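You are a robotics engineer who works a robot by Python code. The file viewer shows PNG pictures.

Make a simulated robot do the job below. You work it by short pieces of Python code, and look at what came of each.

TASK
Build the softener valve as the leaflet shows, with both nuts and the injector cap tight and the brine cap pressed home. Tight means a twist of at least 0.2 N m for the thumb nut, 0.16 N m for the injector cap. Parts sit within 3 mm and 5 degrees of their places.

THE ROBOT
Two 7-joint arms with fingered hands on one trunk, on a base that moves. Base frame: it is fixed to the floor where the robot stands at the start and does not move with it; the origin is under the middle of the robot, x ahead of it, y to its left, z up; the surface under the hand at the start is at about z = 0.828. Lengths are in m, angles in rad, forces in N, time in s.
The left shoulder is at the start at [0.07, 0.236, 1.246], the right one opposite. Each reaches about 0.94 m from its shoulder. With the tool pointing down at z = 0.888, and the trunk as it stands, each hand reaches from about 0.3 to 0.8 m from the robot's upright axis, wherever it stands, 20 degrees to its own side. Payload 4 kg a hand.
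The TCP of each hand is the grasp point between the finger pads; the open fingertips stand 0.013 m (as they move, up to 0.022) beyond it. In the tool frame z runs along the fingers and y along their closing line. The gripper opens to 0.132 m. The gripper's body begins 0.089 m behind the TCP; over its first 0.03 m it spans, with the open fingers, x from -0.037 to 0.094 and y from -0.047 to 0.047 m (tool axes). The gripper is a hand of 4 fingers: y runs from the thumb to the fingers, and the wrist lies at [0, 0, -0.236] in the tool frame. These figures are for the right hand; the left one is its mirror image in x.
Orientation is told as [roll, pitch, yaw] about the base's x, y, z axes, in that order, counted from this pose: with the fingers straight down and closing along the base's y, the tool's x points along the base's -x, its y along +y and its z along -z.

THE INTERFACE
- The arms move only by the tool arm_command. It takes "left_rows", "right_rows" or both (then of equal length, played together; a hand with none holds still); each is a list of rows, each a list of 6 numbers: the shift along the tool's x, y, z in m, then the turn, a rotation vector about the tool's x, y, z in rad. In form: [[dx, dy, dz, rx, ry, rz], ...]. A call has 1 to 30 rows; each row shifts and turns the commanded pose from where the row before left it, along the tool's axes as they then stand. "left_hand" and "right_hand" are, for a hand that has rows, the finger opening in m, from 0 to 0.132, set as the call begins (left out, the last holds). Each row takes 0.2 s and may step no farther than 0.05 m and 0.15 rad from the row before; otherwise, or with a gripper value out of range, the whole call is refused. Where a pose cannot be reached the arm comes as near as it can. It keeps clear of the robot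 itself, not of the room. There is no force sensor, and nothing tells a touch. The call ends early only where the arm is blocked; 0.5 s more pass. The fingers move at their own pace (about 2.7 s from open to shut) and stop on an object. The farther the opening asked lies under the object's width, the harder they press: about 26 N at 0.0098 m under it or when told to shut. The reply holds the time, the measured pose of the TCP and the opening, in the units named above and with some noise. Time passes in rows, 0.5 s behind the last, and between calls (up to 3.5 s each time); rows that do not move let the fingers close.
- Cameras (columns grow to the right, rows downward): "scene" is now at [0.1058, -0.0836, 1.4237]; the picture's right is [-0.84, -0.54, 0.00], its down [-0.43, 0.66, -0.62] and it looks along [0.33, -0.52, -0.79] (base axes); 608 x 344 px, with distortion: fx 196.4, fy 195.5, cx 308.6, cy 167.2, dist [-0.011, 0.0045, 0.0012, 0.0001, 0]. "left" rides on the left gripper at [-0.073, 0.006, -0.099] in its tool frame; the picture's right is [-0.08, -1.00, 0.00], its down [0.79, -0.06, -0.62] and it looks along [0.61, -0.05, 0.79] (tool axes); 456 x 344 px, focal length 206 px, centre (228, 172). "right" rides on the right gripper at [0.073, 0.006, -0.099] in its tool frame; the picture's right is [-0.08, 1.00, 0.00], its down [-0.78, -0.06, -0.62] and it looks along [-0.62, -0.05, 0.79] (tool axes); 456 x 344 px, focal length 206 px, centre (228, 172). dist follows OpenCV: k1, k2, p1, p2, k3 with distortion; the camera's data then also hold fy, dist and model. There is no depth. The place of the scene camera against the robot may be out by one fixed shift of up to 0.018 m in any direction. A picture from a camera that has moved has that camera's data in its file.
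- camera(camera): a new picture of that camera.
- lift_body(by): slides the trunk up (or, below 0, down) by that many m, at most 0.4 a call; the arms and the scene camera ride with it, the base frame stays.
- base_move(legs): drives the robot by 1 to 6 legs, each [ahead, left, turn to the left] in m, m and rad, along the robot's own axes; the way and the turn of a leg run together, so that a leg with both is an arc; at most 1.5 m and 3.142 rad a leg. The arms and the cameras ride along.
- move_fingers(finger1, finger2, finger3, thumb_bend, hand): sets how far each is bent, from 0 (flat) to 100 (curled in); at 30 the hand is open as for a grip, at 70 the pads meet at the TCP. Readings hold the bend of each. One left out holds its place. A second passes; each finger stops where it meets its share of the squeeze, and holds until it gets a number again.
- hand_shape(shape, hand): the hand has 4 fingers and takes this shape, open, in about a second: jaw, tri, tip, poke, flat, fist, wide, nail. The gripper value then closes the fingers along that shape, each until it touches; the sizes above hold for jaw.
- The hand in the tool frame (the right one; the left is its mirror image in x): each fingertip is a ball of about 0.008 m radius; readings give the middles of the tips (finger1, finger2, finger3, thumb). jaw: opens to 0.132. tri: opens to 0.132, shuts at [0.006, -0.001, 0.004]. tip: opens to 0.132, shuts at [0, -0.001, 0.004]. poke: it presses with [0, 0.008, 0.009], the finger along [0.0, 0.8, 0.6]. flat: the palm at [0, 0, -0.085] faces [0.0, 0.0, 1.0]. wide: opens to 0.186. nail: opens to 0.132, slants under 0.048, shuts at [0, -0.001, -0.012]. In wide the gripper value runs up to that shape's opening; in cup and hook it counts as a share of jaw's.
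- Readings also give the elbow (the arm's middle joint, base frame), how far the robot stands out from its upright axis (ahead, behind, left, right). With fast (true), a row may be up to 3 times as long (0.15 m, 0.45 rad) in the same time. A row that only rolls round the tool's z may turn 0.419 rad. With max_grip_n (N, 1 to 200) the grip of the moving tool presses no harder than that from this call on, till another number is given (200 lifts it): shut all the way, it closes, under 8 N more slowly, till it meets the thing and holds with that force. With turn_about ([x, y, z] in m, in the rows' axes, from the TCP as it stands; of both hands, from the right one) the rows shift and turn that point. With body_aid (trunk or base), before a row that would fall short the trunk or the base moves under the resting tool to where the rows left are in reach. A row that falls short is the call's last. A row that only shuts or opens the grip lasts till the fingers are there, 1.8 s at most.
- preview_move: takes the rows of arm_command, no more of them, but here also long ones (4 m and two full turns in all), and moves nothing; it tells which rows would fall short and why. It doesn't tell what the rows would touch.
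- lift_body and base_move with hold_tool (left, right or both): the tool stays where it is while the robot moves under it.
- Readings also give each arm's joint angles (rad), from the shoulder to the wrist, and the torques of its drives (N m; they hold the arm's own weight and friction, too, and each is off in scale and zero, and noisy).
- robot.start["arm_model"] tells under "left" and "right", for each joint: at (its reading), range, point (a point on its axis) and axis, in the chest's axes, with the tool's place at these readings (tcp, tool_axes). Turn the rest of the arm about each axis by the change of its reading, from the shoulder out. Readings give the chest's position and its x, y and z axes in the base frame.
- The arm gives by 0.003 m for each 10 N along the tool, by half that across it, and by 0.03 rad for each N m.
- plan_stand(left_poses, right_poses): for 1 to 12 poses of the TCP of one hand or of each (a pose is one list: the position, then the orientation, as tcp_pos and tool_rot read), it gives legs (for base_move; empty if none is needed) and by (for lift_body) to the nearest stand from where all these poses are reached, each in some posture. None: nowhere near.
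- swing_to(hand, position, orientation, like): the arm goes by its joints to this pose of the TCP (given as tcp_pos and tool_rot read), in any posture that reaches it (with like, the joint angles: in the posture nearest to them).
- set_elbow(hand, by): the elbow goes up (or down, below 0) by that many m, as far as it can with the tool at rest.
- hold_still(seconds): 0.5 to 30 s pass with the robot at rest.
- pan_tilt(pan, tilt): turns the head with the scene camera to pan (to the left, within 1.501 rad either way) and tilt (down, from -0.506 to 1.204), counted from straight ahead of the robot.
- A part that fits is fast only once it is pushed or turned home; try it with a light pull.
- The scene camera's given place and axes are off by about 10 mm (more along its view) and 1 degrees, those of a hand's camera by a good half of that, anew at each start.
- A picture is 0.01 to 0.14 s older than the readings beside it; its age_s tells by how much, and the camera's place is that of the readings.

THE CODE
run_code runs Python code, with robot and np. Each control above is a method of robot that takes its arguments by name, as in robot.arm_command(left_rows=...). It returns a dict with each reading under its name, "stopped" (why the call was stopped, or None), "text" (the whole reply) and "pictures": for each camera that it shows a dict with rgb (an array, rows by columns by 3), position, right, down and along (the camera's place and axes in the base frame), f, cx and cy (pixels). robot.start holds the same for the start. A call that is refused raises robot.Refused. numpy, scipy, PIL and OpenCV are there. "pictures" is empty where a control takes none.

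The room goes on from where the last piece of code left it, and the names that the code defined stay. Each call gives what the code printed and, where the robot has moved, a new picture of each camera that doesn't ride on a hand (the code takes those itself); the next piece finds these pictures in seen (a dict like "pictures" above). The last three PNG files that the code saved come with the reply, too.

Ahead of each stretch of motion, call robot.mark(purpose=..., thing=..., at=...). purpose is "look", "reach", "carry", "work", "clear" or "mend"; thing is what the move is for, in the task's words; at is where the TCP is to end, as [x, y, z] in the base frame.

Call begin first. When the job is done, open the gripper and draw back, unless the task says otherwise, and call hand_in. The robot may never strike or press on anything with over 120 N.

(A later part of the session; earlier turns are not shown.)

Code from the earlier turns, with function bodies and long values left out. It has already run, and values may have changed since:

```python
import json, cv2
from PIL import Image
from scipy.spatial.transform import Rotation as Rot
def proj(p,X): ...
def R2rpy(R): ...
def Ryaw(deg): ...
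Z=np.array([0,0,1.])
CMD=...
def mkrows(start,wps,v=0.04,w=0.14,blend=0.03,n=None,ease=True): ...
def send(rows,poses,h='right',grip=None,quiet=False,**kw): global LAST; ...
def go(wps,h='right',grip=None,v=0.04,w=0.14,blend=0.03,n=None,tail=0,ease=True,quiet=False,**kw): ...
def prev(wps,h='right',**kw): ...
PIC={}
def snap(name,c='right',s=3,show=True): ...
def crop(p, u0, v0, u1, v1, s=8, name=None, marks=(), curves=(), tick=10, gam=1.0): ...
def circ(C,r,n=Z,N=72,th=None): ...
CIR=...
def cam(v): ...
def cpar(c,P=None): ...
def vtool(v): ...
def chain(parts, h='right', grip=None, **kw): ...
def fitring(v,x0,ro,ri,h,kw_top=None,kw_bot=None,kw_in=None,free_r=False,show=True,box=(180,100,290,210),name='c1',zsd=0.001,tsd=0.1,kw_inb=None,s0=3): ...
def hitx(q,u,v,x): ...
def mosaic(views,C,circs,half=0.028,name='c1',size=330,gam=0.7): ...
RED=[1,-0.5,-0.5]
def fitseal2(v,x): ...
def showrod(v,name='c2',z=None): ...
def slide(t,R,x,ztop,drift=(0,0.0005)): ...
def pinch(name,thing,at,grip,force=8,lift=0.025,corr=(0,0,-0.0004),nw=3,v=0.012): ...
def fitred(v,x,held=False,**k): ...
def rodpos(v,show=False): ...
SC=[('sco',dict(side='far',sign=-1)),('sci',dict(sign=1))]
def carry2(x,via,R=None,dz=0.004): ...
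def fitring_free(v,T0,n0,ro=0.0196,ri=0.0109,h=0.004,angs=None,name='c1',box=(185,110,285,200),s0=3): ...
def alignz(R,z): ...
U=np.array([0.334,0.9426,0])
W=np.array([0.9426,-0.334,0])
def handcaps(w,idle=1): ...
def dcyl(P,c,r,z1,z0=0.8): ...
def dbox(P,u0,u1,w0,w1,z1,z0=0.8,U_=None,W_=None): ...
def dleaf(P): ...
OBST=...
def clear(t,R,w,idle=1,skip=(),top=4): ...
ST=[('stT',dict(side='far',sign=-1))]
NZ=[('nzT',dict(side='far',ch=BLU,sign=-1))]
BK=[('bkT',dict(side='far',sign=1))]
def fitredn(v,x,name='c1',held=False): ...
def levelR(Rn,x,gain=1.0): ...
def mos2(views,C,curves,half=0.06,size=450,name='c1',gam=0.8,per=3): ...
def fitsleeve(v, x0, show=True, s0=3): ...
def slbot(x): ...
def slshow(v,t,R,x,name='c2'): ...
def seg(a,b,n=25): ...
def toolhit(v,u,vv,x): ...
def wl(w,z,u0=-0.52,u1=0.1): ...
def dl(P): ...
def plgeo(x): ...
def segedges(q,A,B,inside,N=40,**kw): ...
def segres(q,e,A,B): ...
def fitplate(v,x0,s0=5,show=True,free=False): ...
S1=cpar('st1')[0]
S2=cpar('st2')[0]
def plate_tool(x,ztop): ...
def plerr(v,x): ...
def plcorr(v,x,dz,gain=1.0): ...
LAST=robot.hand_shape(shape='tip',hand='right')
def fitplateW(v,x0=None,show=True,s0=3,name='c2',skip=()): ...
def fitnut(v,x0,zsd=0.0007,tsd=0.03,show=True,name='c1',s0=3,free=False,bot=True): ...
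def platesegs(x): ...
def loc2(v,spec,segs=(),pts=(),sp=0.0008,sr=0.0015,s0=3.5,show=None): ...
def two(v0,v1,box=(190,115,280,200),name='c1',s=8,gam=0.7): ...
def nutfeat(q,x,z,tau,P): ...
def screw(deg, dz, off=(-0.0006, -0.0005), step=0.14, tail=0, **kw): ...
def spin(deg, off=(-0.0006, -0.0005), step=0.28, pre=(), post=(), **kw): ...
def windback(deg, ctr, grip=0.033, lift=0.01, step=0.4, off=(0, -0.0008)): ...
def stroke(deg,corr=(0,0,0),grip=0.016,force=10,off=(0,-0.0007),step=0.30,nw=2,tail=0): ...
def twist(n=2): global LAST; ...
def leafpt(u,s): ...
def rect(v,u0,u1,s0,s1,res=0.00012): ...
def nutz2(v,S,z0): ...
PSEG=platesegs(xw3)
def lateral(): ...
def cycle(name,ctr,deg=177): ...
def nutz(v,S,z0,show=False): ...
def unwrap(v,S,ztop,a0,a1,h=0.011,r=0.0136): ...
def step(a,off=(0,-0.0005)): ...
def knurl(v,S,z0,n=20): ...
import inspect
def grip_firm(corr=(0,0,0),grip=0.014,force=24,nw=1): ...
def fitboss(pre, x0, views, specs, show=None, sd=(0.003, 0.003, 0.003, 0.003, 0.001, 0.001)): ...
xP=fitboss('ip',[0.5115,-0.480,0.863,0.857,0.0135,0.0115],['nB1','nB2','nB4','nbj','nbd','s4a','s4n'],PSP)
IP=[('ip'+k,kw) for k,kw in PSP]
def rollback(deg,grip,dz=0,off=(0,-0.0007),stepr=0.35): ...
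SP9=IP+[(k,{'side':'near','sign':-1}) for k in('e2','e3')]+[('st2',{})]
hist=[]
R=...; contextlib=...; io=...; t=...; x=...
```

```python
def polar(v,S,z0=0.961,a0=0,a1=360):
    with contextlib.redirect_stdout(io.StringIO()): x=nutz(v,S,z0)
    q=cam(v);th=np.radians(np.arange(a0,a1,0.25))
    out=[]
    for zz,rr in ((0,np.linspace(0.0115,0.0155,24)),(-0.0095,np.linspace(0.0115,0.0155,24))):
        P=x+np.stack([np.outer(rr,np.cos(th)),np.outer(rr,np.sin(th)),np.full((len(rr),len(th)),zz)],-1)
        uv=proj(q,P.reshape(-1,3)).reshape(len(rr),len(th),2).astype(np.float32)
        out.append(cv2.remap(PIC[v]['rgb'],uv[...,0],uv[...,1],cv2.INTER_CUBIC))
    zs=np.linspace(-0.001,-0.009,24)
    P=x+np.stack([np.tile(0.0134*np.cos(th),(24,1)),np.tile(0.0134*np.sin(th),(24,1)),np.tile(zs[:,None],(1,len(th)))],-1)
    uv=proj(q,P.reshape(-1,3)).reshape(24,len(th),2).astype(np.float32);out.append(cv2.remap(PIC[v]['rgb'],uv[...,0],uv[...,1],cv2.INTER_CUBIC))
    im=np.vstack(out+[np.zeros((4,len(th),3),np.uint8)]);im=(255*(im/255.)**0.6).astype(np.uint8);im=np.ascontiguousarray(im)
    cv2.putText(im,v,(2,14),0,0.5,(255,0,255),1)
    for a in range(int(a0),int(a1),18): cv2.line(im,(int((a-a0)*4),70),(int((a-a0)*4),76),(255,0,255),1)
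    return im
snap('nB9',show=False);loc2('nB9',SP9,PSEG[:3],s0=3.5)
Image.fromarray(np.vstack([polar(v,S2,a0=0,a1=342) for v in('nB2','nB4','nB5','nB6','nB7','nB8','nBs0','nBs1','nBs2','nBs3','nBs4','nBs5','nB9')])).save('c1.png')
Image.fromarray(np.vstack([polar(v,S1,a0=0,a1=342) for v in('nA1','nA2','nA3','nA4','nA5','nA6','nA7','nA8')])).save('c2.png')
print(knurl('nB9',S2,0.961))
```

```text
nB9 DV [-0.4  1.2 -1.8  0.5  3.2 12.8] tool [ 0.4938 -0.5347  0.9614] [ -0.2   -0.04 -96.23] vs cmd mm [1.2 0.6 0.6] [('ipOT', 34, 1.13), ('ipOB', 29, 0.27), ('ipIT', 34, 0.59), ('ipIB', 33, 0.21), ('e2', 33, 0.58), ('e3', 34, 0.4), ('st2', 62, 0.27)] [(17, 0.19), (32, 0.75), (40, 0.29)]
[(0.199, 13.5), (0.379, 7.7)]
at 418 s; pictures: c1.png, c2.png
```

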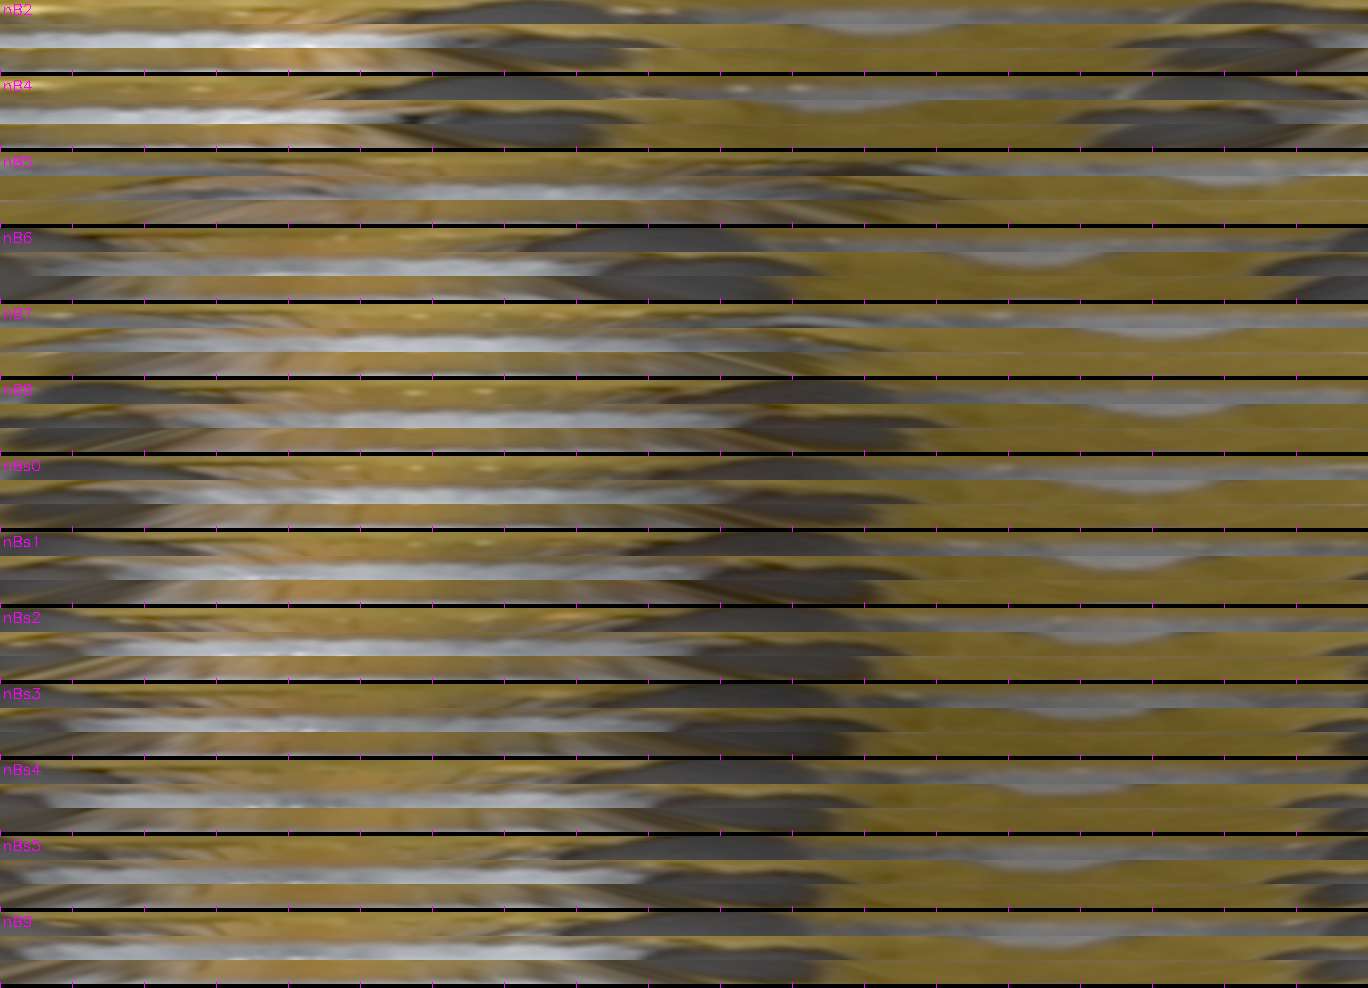

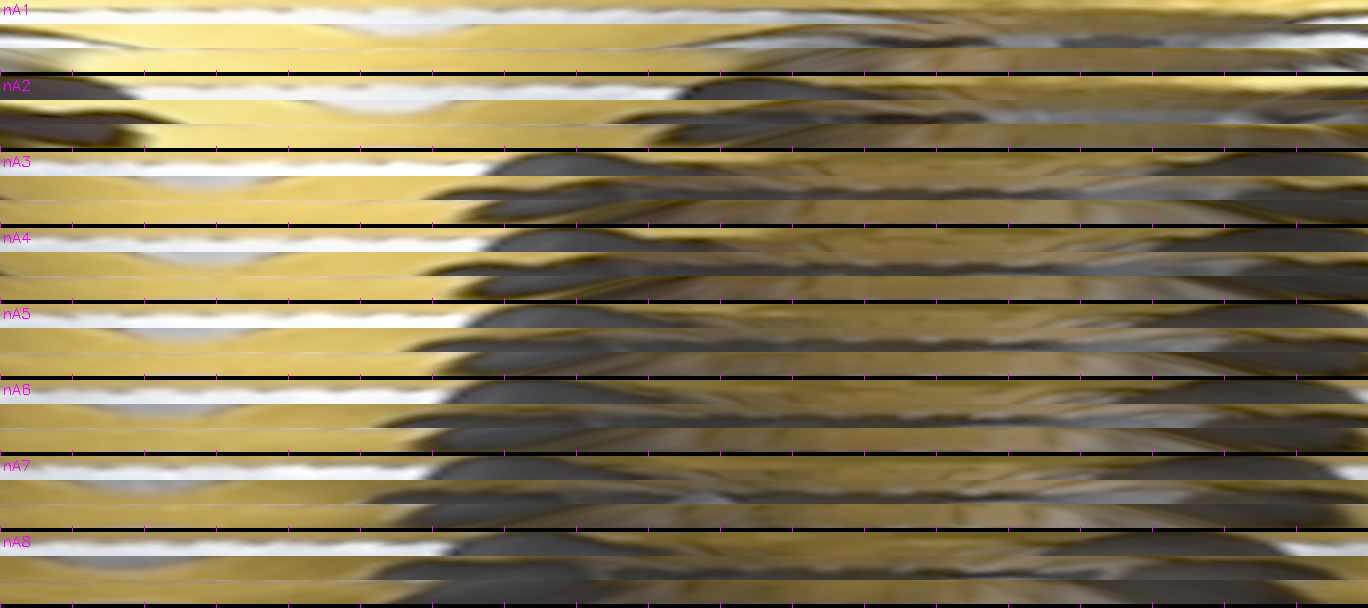

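```python
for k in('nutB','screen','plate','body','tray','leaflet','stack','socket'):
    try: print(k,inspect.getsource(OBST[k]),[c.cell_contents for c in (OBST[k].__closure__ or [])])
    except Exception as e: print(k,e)
print(SC,NZ,ST,BK)
print({k:np.round(CIR[k],4) for k in('sco','sci','tho','thi','nzT','stT','bkT','orT')})
```

```text
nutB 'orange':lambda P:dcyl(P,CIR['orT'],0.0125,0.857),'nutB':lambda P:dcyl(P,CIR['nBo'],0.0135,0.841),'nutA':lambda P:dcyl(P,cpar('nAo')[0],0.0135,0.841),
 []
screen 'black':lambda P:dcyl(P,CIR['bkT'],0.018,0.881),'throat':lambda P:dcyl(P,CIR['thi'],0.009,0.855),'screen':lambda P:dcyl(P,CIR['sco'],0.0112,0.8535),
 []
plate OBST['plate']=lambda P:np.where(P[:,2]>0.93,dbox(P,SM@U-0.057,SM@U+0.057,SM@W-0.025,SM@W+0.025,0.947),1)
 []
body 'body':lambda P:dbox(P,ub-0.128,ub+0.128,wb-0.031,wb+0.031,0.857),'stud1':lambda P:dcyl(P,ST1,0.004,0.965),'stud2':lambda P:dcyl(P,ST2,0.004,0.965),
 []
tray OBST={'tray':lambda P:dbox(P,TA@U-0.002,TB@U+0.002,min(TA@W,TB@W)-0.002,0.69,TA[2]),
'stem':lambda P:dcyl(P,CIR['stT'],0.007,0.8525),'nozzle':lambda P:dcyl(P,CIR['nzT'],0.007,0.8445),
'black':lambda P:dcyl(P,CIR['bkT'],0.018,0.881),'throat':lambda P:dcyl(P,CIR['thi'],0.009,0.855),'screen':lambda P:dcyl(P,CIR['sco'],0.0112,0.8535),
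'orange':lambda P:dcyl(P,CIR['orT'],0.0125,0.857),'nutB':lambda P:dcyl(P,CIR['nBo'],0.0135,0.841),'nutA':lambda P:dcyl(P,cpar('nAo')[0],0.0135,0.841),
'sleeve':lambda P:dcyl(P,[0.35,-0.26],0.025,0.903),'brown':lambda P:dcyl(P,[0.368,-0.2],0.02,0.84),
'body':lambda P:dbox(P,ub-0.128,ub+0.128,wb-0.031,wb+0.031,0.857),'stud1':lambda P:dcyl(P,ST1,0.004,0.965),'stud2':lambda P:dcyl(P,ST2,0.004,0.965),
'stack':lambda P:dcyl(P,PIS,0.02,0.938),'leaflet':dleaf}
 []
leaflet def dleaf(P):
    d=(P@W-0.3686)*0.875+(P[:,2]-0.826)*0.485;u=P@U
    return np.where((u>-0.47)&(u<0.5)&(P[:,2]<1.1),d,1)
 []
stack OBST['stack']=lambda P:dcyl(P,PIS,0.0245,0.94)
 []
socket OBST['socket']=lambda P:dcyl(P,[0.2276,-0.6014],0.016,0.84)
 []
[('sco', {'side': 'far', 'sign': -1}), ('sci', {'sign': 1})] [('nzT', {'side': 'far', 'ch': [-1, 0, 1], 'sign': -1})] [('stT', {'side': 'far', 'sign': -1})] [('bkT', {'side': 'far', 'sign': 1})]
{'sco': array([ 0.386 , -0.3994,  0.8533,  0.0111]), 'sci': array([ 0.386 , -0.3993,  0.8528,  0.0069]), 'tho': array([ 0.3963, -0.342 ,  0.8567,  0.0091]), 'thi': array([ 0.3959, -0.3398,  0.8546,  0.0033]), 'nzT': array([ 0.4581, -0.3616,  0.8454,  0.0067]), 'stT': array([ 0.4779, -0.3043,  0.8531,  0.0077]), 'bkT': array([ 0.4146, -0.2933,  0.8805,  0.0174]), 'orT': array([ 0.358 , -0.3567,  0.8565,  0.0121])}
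at 418 s; pictures: none, as the robot has not moved
```

```python
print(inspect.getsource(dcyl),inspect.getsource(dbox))
def dcyl2(P,C,r,z0,z1):
    a=np.hypot(P[:,0]-C[0],P[:,1]-C[1])-r;b=np.maximum(P[:,2]-z1,z0-P[:,2])
    return np.where((a>0)&(b>0),np.hypot(a,b),np.maximum(a,b))
def dbox2(P,u0,u1,w0,w1,z0,z1):
    d=np.stack([np.maximum(P@U-u1,u0-P@U),np.maximum(P@W-w1,w0-P@W),np.maximum(P[:,2]-z1,z0-P[:,2])],1)
    return np.linalg.norm(np.maximum(d,0),axis=1)+np.minimum(d.max(1),0)
PC=np.array([0.4791,-0.5738,0.])
OBST['nutA']=lambda P:dcyl2(P,S1,0.0137,0.948,0.9615);OBST['nutB']=lambda P:dcyl2(P,S2,0.0137,0.948,0.9615)
OBST['plate']=lambda P:dbox2(P,PC@U-0.0572,PC@U+0.0572,PC@W-0.0255,PC@W+0.0255,0.939,0.9485)
IPC=xP[:3].copy()
for yaw in(-150,-140,-130,-120,-109.5,-100,-90,-80,-70,-60):
    print(yaw,'screen in port',clear(np.r_[IPC[:2],0.880],Ryaw(yaw),0.034,25,top=2),'cap',clear(np.r_[IPC[:2],0.907],Ryaw(yaw),0.031,25,top=2),clear(np.r_[IPC[:2],0.907],Ryaw(yaw),0.044,1,top=1))
for nm,C,z,w in(('screen',CIR['sco'],0.852,0.034),('throat',CIR['thi'],0.855,0.028),('nozzle',CIR['nzT'],0.846,0.024),('black',CIR['bkT'],0.878,0.047)):
    for yaw in(-130,-109.5,-90,-70):
        print(nm,yaw,clear(np.r_[C[:2],z],Ryaw(yaw),w,1,skip=(nm,),top=2),clear(np.r_[C[:2],z],Ryaw(yaw),w-0.012,25,skip=(nm,),top=1))
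```

```text
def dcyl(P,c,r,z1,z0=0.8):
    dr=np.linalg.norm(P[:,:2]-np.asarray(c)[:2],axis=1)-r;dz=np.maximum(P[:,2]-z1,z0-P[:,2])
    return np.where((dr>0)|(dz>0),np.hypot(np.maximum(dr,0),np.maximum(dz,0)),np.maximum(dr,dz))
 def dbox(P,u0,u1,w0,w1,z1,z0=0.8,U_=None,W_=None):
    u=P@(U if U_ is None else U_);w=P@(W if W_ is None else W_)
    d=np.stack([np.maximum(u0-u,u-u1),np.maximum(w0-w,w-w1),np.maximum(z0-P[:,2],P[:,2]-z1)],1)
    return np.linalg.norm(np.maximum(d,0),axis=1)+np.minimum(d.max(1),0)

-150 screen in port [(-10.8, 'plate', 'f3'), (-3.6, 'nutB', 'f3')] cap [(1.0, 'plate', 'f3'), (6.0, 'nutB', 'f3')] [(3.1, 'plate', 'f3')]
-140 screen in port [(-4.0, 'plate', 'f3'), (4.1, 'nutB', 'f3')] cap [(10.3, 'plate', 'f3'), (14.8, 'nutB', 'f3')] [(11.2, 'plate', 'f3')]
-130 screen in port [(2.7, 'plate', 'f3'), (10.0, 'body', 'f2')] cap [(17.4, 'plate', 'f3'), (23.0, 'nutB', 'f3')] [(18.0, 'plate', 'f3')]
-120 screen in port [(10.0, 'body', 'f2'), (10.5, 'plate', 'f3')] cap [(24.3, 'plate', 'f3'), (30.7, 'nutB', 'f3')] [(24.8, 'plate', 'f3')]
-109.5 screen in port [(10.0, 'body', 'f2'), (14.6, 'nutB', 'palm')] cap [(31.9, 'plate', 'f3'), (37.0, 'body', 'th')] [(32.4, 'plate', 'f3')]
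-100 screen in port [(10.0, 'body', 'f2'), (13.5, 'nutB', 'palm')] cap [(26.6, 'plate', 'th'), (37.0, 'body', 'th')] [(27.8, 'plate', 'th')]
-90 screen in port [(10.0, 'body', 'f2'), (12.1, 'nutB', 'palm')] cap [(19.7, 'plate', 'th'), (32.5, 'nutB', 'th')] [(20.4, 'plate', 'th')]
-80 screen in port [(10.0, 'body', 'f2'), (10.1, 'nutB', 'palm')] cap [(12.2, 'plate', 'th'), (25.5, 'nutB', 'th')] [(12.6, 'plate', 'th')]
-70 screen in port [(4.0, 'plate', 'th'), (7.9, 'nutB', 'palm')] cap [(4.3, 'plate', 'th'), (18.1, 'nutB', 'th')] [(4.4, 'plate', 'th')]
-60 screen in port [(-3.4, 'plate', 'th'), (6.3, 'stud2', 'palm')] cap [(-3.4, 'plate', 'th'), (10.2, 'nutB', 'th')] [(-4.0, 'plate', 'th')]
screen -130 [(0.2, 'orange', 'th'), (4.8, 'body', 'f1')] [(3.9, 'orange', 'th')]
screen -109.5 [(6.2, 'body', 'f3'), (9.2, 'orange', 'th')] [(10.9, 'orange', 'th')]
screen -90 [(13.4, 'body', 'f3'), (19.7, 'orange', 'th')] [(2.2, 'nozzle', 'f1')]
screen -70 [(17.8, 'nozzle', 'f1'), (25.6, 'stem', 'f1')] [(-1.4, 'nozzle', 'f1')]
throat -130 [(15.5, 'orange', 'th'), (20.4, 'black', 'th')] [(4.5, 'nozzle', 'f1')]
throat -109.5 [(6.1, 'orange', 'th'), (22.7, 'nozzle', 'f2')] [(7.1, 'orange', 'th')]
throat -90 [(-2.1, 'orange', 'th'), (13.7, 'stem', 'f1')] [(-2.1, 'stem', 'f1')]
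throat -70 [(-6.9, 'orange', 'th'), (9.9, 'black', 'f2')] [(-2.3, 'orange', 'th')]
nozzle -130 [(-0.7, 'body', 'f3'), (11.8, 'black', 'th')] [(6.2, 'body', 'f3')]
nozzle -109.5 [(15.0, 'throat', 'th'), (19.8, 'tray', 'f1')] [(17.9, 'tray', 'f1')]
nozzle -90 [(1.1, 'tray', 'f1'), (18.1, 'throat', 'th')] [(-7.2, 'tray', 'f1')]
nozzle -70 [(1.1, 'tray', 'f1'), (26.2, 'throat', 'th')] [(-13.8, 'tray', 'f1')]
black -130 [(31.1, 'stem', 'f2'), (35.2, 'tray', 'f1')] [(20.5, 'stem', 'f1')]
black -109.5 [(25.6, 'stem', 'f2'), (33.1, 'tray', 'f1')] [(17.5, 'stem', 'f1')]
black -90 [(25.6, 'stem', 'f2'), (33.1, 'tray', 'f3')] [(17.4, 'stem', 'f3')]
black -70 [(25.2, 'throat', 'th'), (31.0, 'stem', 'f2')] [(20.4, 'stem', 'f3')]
at 418 s; pictures: none, as the robot has not moved
```

```python
def pathclear(wps,w,idle=1,skip=(),start=None,**kw):
    rows,poses=mkrows(start or CMD['right'],wps,**{**kw,'v':0.008,'w':0.05})
    best={}
    for p,R in poses:
        for d,k,f in clear(p,R,w,idle,skip=skip,top=3):
            if k not in best or d<best[k][0]: best[k]=(d,f,np.round(p,3).tolist())
    return sorted(best.items(),key=lambda a:a[1][0])[:4]
c=CMD['right'][0].copy();Cs=np.array(CIR['sco'][:3])
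Rs=Ryaw(-102)
wps=[(np.r_[c[:2],0.992],CMD['right'][1]),(np.r_[Cs[:2]+[0.01,-0.012],0.975],Rs),(np.r_[Cs[:2]+[-0.0005,-0.001],0.91],Rs),(np.r_[Cs[:2]+[-0.0005,-0.001],0.874],Rs)]
print(pathclear(wps,0.036,skip=('nutB','stud2'),blend=0.03))
print(pathclear(wps[1:],0.036,start=[wps[0][0],wps[0][1]],blend=0.03))
prev(wps+[(np.r_[Cs[:2],0.852],Rs)])
```

```text
[('plate', (4.0, 'f2', [0.493, -0.535, 0.966])), ('screen', (13.3, 'f2', [0.385, -0.4, 0.874])), ('orange', (19.7, 'th', [0.385, -0.4, 0.874])), ('stack', (19.9, 'th', [0.493, -0.535, 0.966]))]
[('screen', (13.3, 'f2', [0.385, -0.4, 0.874])), ('nutB', (14.8, 'f2', [0.475, -0.513, 0.989])), ('stud2', (15.4, 'f2', [0.48, -0.519, 0.99])), ('orange', (19.7, 'th', [0.385, -0.4, 0.874]))]
4 every row is in reach
right fingertips at the last pose, as now bent (base frame): [[0.467, -0.393, 0.85], [0.403, -0.403, 0.85], [0.456, -0.438, 0.85], [0.366, -0.395, 0.851]]
at 418 s; pictures: scene
```

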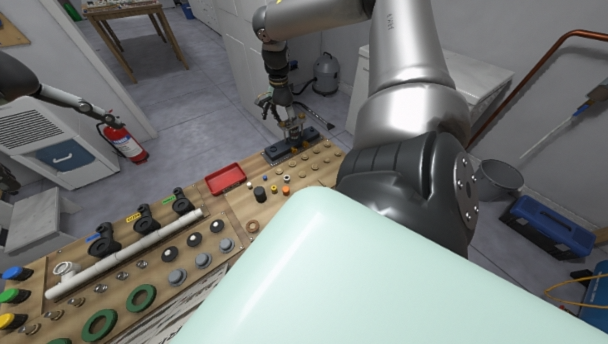

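```python
robot.mark(purpose='reach',thing='injector screen',at=[float(Cs[0]),float(Cs[1]),0.852])
chain([('wait',1),(wps,dict(v=0.03,w=0.12,blend=0.03))],grip=0.036,max_grip_n=8)
snap('sca',show=True)
```

```text
t 422.7 stop None tcp [ 0.3856 -0.4006  0.8764] rpy [   0.1    0.3 -101.7] err mm [ 0.1 -0.2  2.4] rot err [ 0.26 -0.17  0.3 ] w 0.039
   q [-0.726, 1.99, 0.307, 2.162, -1.014, 0.012, 2.585] tau [10.71, 9.39, 7.34, -1.14, 0.03, 0.07, -0.08] elbow [0.1898, -0.5492, 1.3399] bend [3.0, 59.0, 2.0, 58.0]
at 423 s; pictures: scene, sca.png
```

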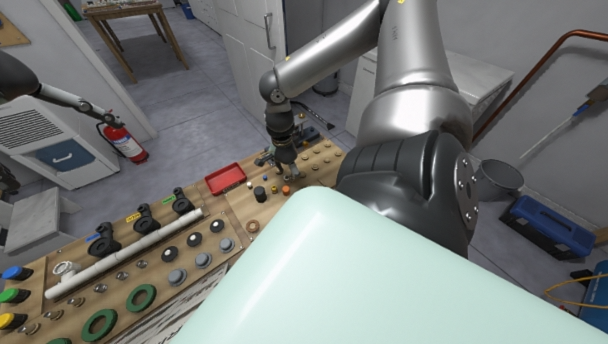

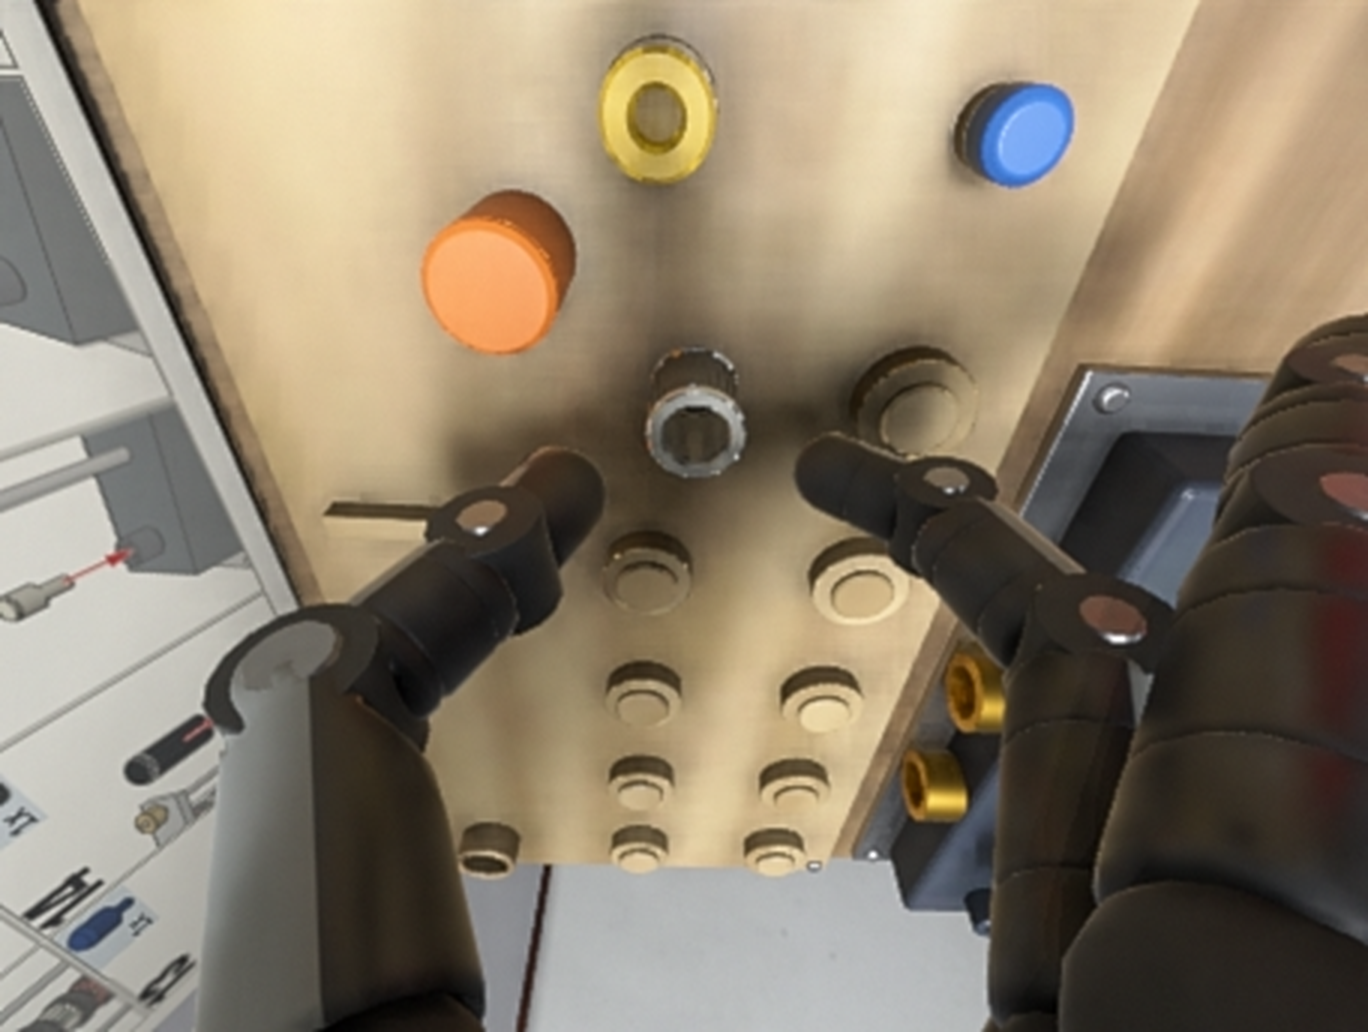

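```python
ORG=[('orT',{'side':'far','ch':RED,'sign':-1})]
spec=[('sco',{'side':'far','sign':-1}),('sci',{'sign':1})]+ORG+NZ+[(k,{'side':'near','sign':-1}) for k in('e3','e4','pg2o')]
t,R=loc2('sca',spec,s0=3,show=(120,0,380,260));print('screen in tool',np.round(R.T@(Cs-t)*1e3,1))
mosaic(['sca','sla','slb','slc','nba','pla','z0','nB1'],[0.3959,-0.3398,0.848],['tho','thi'],half=0.022,name='c2')
```

```text
sca DV [-0.8  0.8 -0.3 -0.1  0.9 -1. ] tool [ 0.3864 -0.3997  0.8749] [   0.16    0.28 -101.58] vs cmd mm [0.9 0.7 0.9] [('sco', 34, 0.8), ('sci', 53, 0.98), ('orT', 33, 0.38), ('nzT', 31, 0.3), ('e3', 34, 0.25), ('e4', 21, 0.33), ('pg2o', 33, 0.21)] []
screen in tool [ 0.1 -0.5 21.7]
at 423 s; pictures: c1.png, c2.png
```

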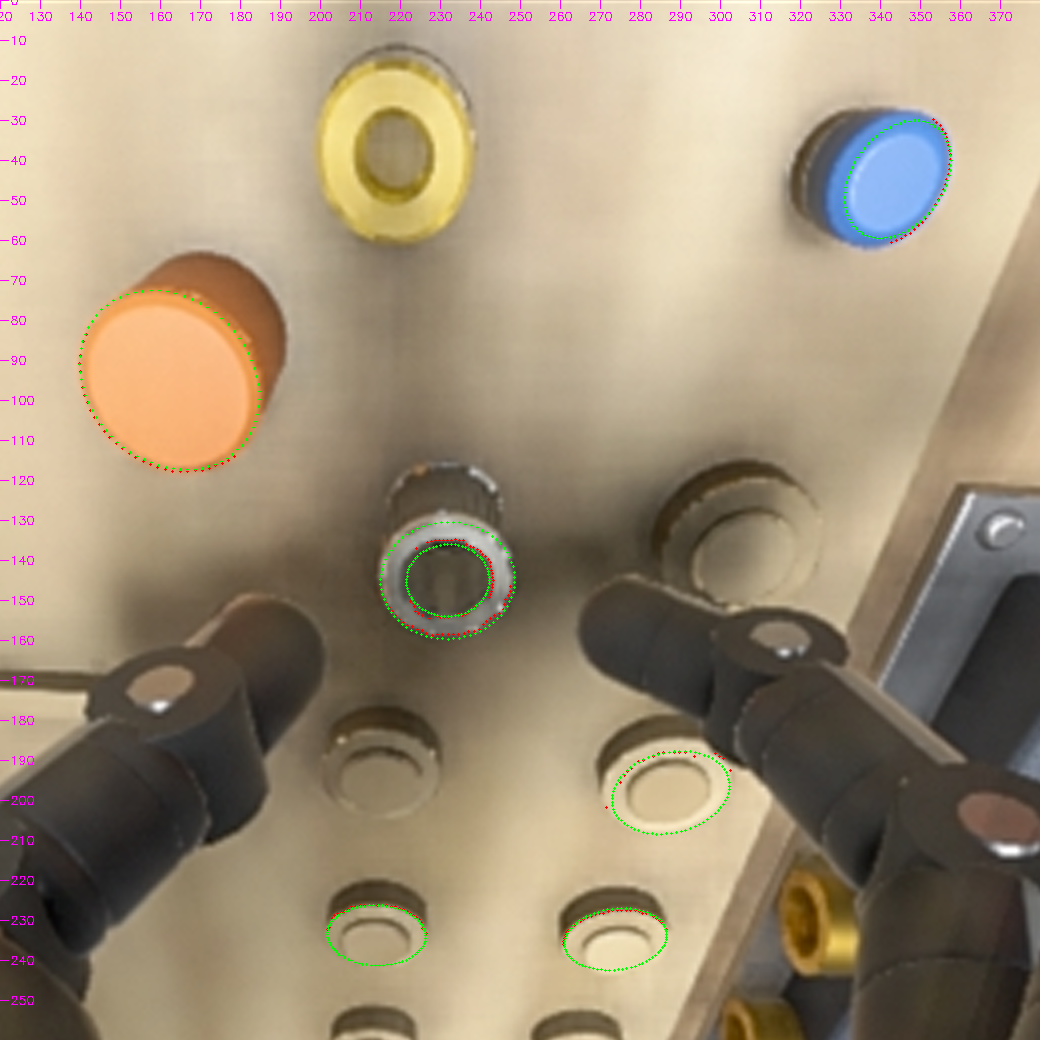

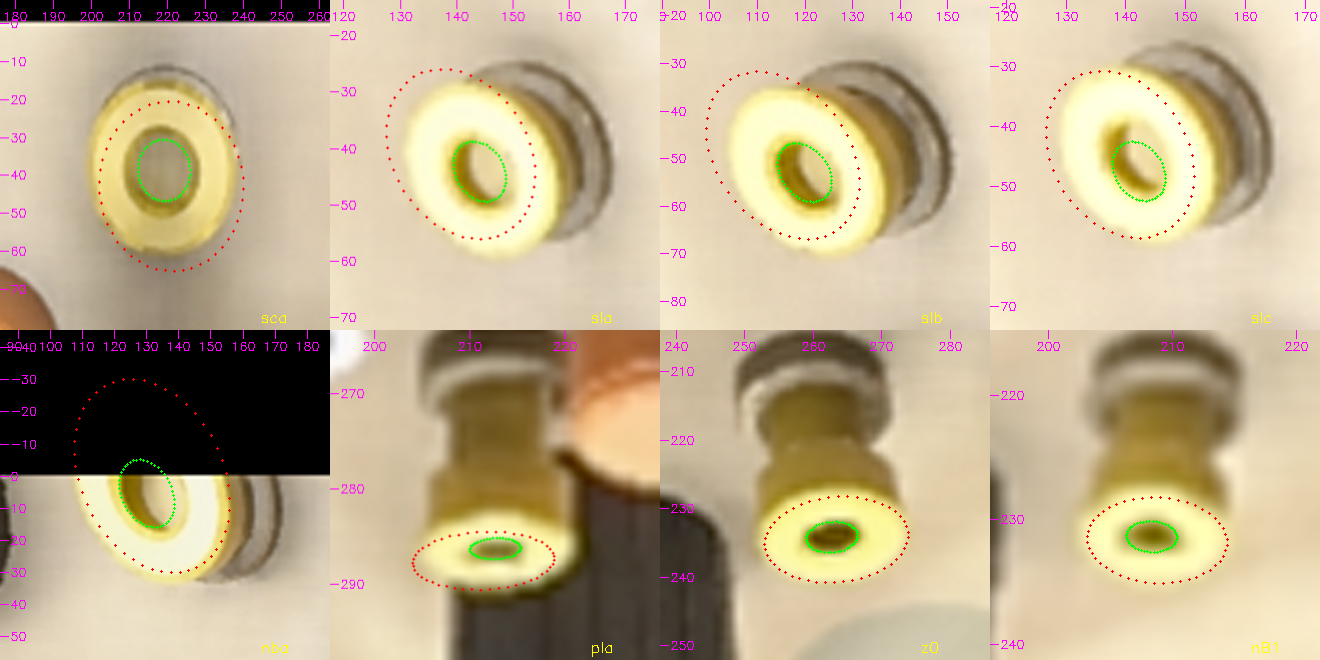

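```python
R=CMD['right'][1];c=CMD['right'][0]+R@np.array([0.0005,0.0001,0]);c[2]=0.8492
go([(c,R)],v=0.014,grip=0.032)
snap('scb',show=False);t,R_=loc2('scb',spec,s0=3);print('screen in tool',np.round(R_.T@(Cs-t)*1e3,1))
x=fitring('scb',np.r_[R_.T@(Cs-t),0,0],0.011,0.007,0.0255,kw_in=dict(sign=1,ang=(0,360)),kw_top=dict(sign=-1),free_r=True,zsd=0.0005)
```

```text
t 423.7 stop None tcp [ 0.3856 -0.3988  0.8492] rpy [   0.1    0.2 -101.7] err mm [-0.1  1.1  0. ] rot err [ 0.14 -0.15  0.3 ] w 0.0331
   q [-0.822, 2.012, 0.316, 2.136, -0.944, -0.03, 2.581] tau [10.74, 8.6, 7.33, -0.64, 0.08, -0.05, -0.13] elbow [0.2065, -0.5451, 1.3357] bend [2.0, 62.0, 3.0, 60.0]
scb DV [ 0.2  0.8 -1.1  2.4  0.6 -0.7] tool [ 0.3859 -0.3987  0.8493] [   0.04    0.36 -101.66] vs cmd mm [0.2 1.2 0.1] [('sco', 31, 0.88), ('sci', 53, 0.79), ('orT', 33, 0.32), ('nzT', 27, 0.31), ('e3', 33, 0.56), ('e4', 20, 0.63), ('pg2o', 32, 0.27)] []
screen in tool [-0.7  0.2 -3.9]
scb held top [-0.1  -0.17 -3.82] tilt deg [-1.5 -0.1] ro,ri,h [10.74  7.41 22.41] n [26, 26, 72, 0] med 0.2
at 424 s; pictures: scene, c1.png
```

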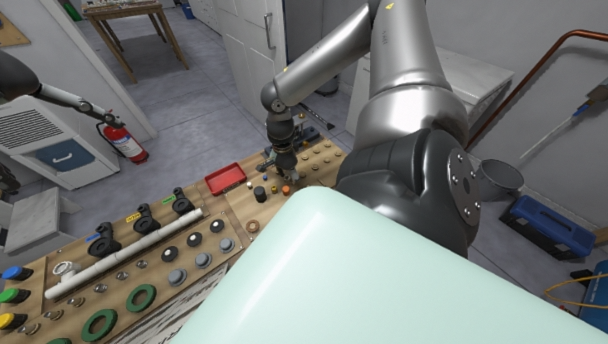

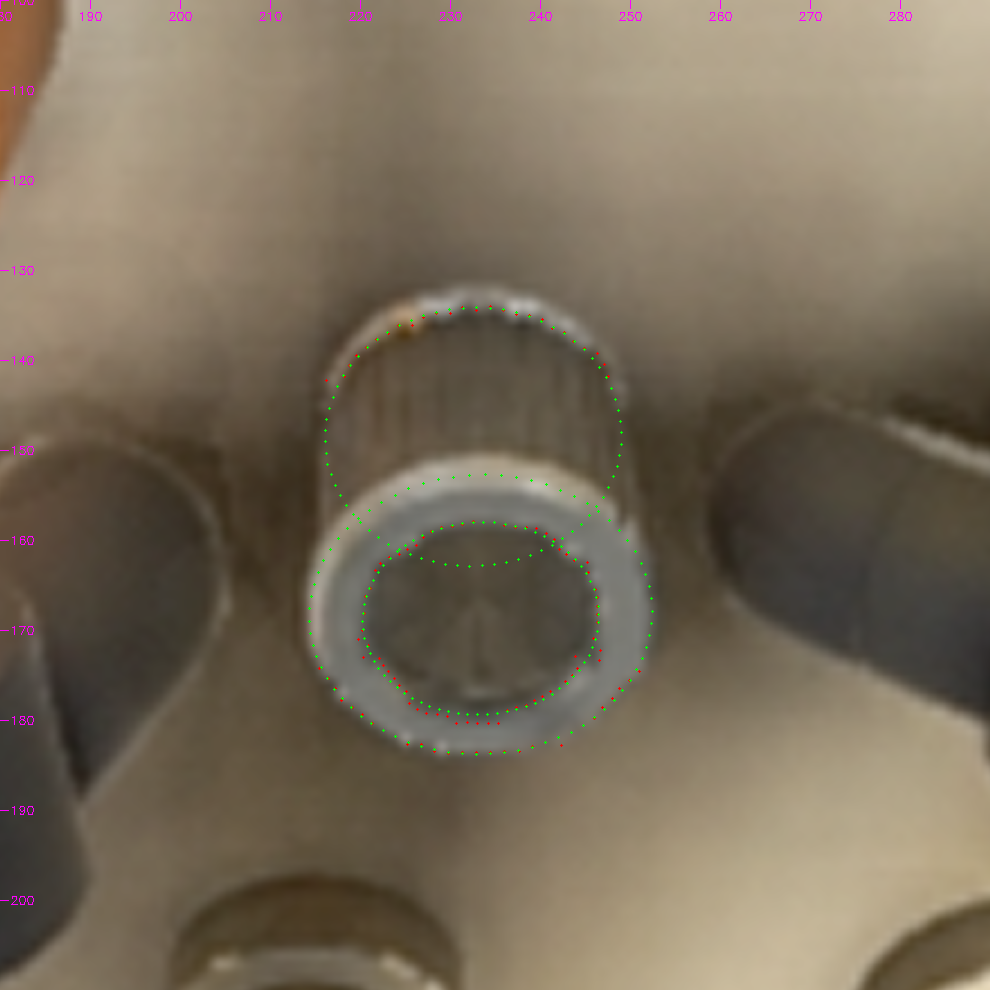

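```python
R=CMD['right'][1];c=CMD['right'][0].copy();Rp=Ryaw(-105)
tgt=np.r_[IPC[:2]-(Rp@np.array([0,-0.0006,0]))[:2]+[-0.0005,-0.0010],0.8875]
wps=[(np.r_[c[:2],0.90],R),(np.r_[tgt[:2],0.903],Rp),(tgt,Rp)]
print(pathclear(wps,0.018,25,skip=('screen',),blend=0.02),pathclear(wps,0.018,1,skip=('screen',),blend=0.02))
robot.mark(purpose='carry',thing='injector screen',at=[float(tgt[0]),float(tgt[1]),0.877])
chain([('wait',4),([(c+[0,0,0.012],R)],dict(v=0.01))],grip=0.010,max_grip_n=7)
snap('scc',show=False);print(LAST['right_fingertips'])
x=fitring('scc',np.r_[x[:3],0,0],0.01074,0.00741,0.0224,kw_in=dict(sign=1,ang=(0,360)),kw_top=dict(sign=-1),zsd=0.0005)
```

```text
[('orange', (15.6, 'th', [0.386, -0.4, 0.854])), ('body', (17.5, 'th', [0.512, -0.48, 0.888])), ('nozzle', (19.3, 'f1', [0.386, -0.4, 0.854])), ('nutB', (19.3, 'palm', [0.512, -0.48, 0.888]))] [('body', (5.5, 'f3', [0.386, -0.4, 0.854])), ('orange', (15.6, 'th', [0.386, -0.4, 0.854])), ('nutB', (19.3, 'palm', [0.512, -0.48, 0.888])), ('stud2', (23.3, 'palm', [0.512, -0.48, 0.888]))]
t 426.1 stop None tcp [ 0.3854 -0.3997  0.8634] rpy [   0.1    0.3 -101.7] err mm [-0.3  0.2  2.2] rot err [ 0.26 -0.17  0.3 ] w 0.0177
   q [-0.773, 2.002, 0.311, 2.152, -0.977, -0.009, 2.585] tau [11.52, 9.44, 7.28, -0.33, -0.12, 0.04, 0.03] elbow [0.199, -0.5457, 1.3372] bend [24.0, 66.0, 16.0, 64.0]
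[[0.0234, 0.0801, 0.0033], [0.0, 0.0162, 0.0053], [-0.0223, 0.0854, -0.0003], [-0.0001, -0.0178, 0.0025]]
scc held top [ 1.33  0.04 -6.44] tilt deg [ 1.  -1.5] ro,ri,h [10.98  7.24 22.46] n [19, 26, 62, 0] med 0.17
at 426 s; pictures: scene, c1.png
```

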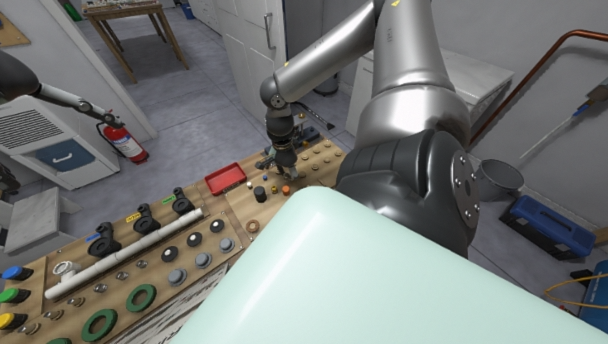

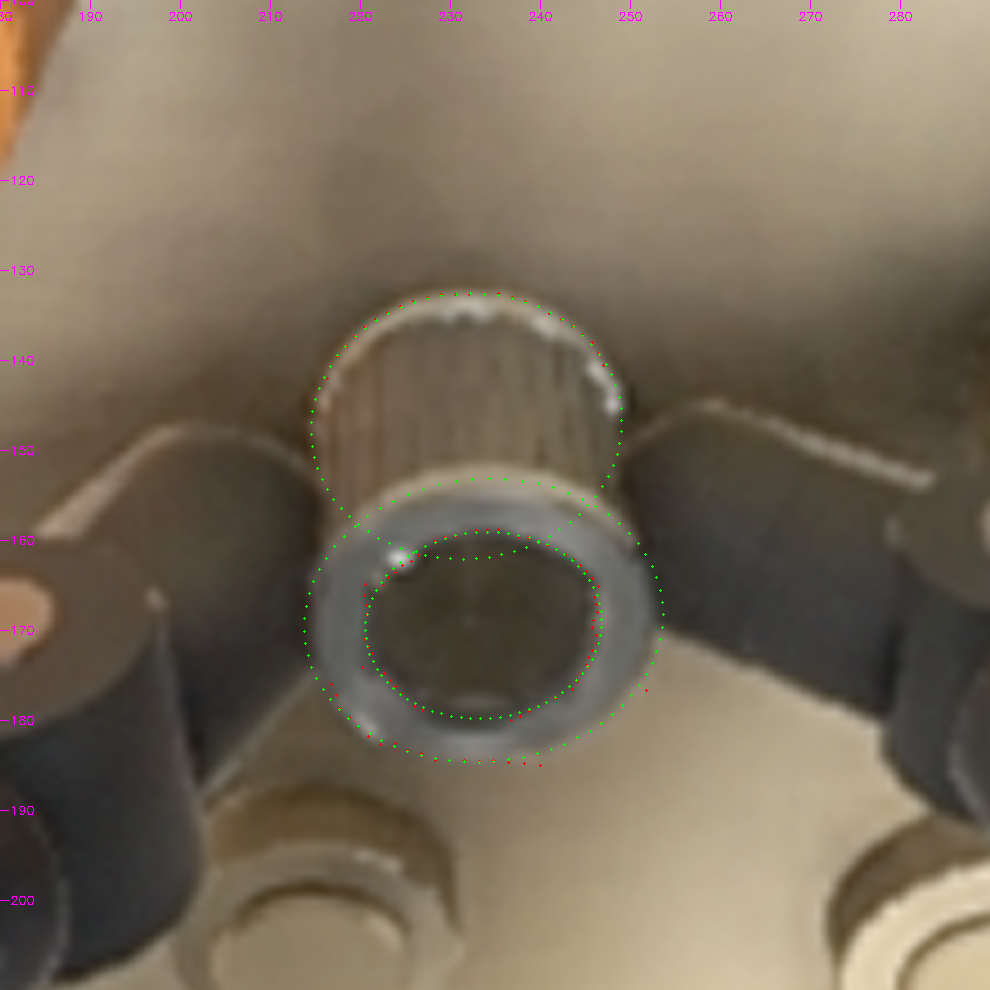

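```python
go(wps,v=0.03,blend=0.025)
snap('scd',show=True)
t,R=loc2('scd',[('ipOT',dict(side='near',sign=-1)),('ipOB',dict(side='near',sign=1))]+[(k,{'side':'near','sign':-1}) for k in('e3','e4','e2')],s0=3)
crop(PIC['scd'],190,95,280,200,10,'c1',gam=0.7,curves=[proj(cam('scd'),circ(*cpar(k))) for k in('ipOT','ipIT','ipOB')])
print('port in tool',np.round(R.T@(IPC-t)*1e3,1))
```

```text
t 428.1 stop None tcp [ 0.5131 -0.4801  0.8889] rpy [   0.2    0.2 -104.7] err mm [1.  0.1 1.4] rot err [ 0.12 -0.21  0.32] w 0.0177
   q [-0.927, 2.204, 0.394, 1.625, -0.916, 0.328, 2.407] tau [15.54, 7.79, 6.91, -3.31, 0.05, -0.02, -0.12] elbow [0.2581, -0.5084, 1.3546] bend [24.0, 66.0, 19.0, 64.0]
scd DV [-0.2 -0.2 -0.6  1.2 -0.4  2.5] tool [ 0.5126 -0.4792  0.8893] [   0.22    0.25 -104.55] vs cmd mm [0.5 1.  1.8] [('ipOT', 34, 0.21), ('ipOB', 31, 0.09), ('e3', 4, 0.96), ('e4', 19, 0.53), ('e2', 17, 0.6)] []
port in tool [-0.1 -0.7 27.1]
at 428 s; pictures: scene, scd.png, c1.png
```

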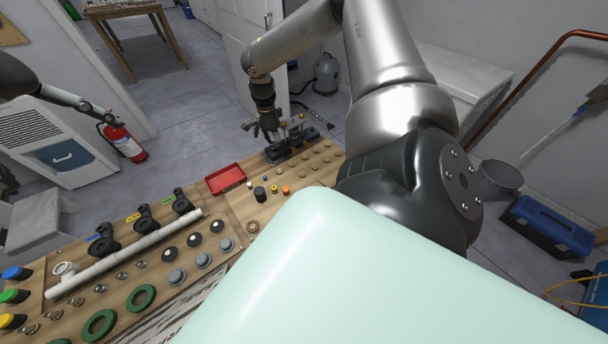

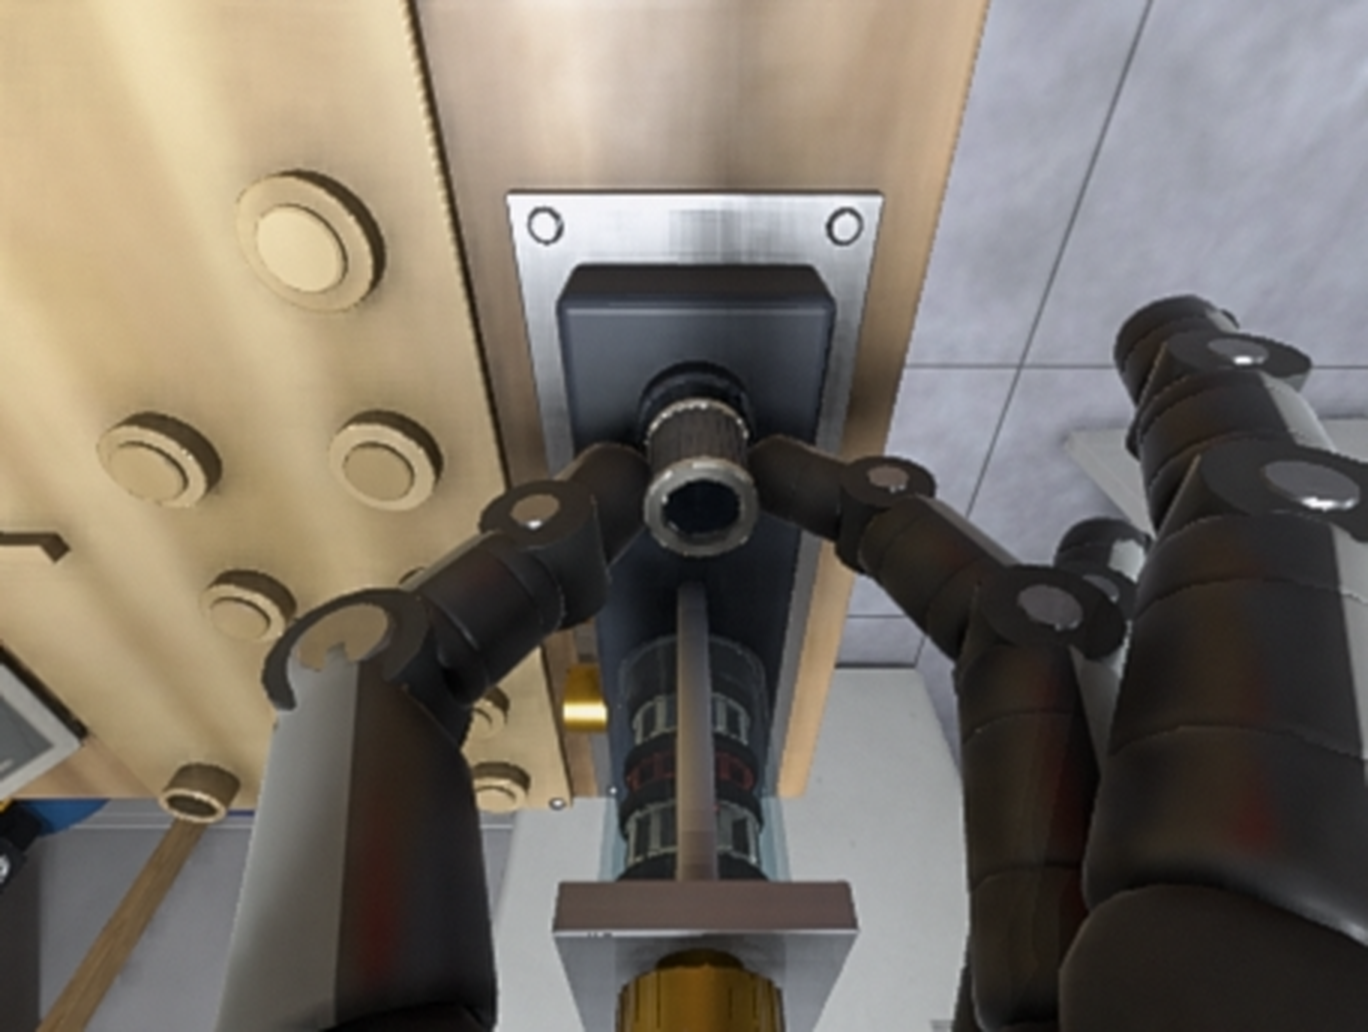

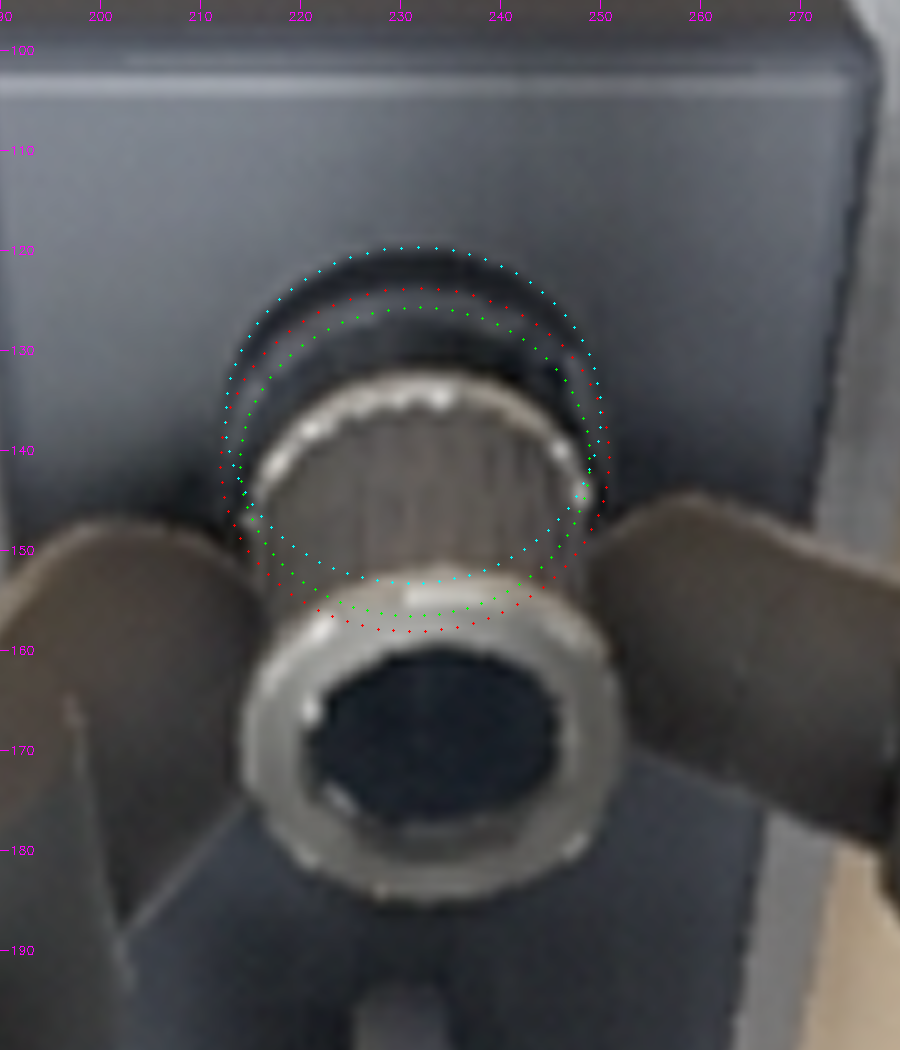

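```python
R=CMD['right'][1];c=CMD['right'][0]+R@np.array([-0.0003,0.0003,0]);c[2]=0.8755
go([(c,R)],v=0.004)
snap('sce',show=False)
BASE=[(k,{'side':'near','sign':-1}) for k in('e3','e4','e2')]
t,R=loc2('sce',[('ipOT',dict(side='near',sign=-1)),('ipOB',dict(side='near',sign=1))]+BASE,s0=3)
print('port in tool',np.round(R.T@(IPC-t)*1e3,1))
q=cam('sce')
im1=crop(PIC['scd'],195,105,275,195,8,gam=0.7)
im2=crop(PIC['sce'],195,105,275,195,8,gam=0.7,curves=[proj(q,circ(*cpar('ipOT'),N=36)),proj(q,circ(np.r_[IPC[:2],0.8557+0.0255],0.011,N=36))])
Image.fromarray(np.hstack([im1,im2])).save('c1.png')
```

```text
t 429.4 stop None tcp [ 0.5122 -0.4817  0.8773] rpy [   0.3    0.2 -104.7] err mm [-0.1 -1.2  1.8] rot err [ 0.09 -0.32  0.32] w 0.0177
   q [-0.96, 2.204, 0.398, 1.616, -0.892, 0.314, 2.41] tau [15.39, 7.1, 6.42, -4.01, -0.1, -0.34, -0.13] elbow [0.2637, -0.5063, 1.3456] bend [24.0, 66.0, 19.0, 64.0]
sce DV [ 1.   0.2  0.   0.6 -0.2  1.6] tool [ 0.5125 -0.4796  0.8774] [   0.27    0.23 -104.67] vs cmd mm [0.3 0.9 1.9] [('ipOT', 31, 0.21), ('ipOB', 31, 0.19), ('e3', 12, 0.99), ('e4', 21, 0.62), ('e2', 12, 1.47)] []
port in tool [ 0.4 -0.8 15.2]
at 429 s; pictures: scene, c1.png
```

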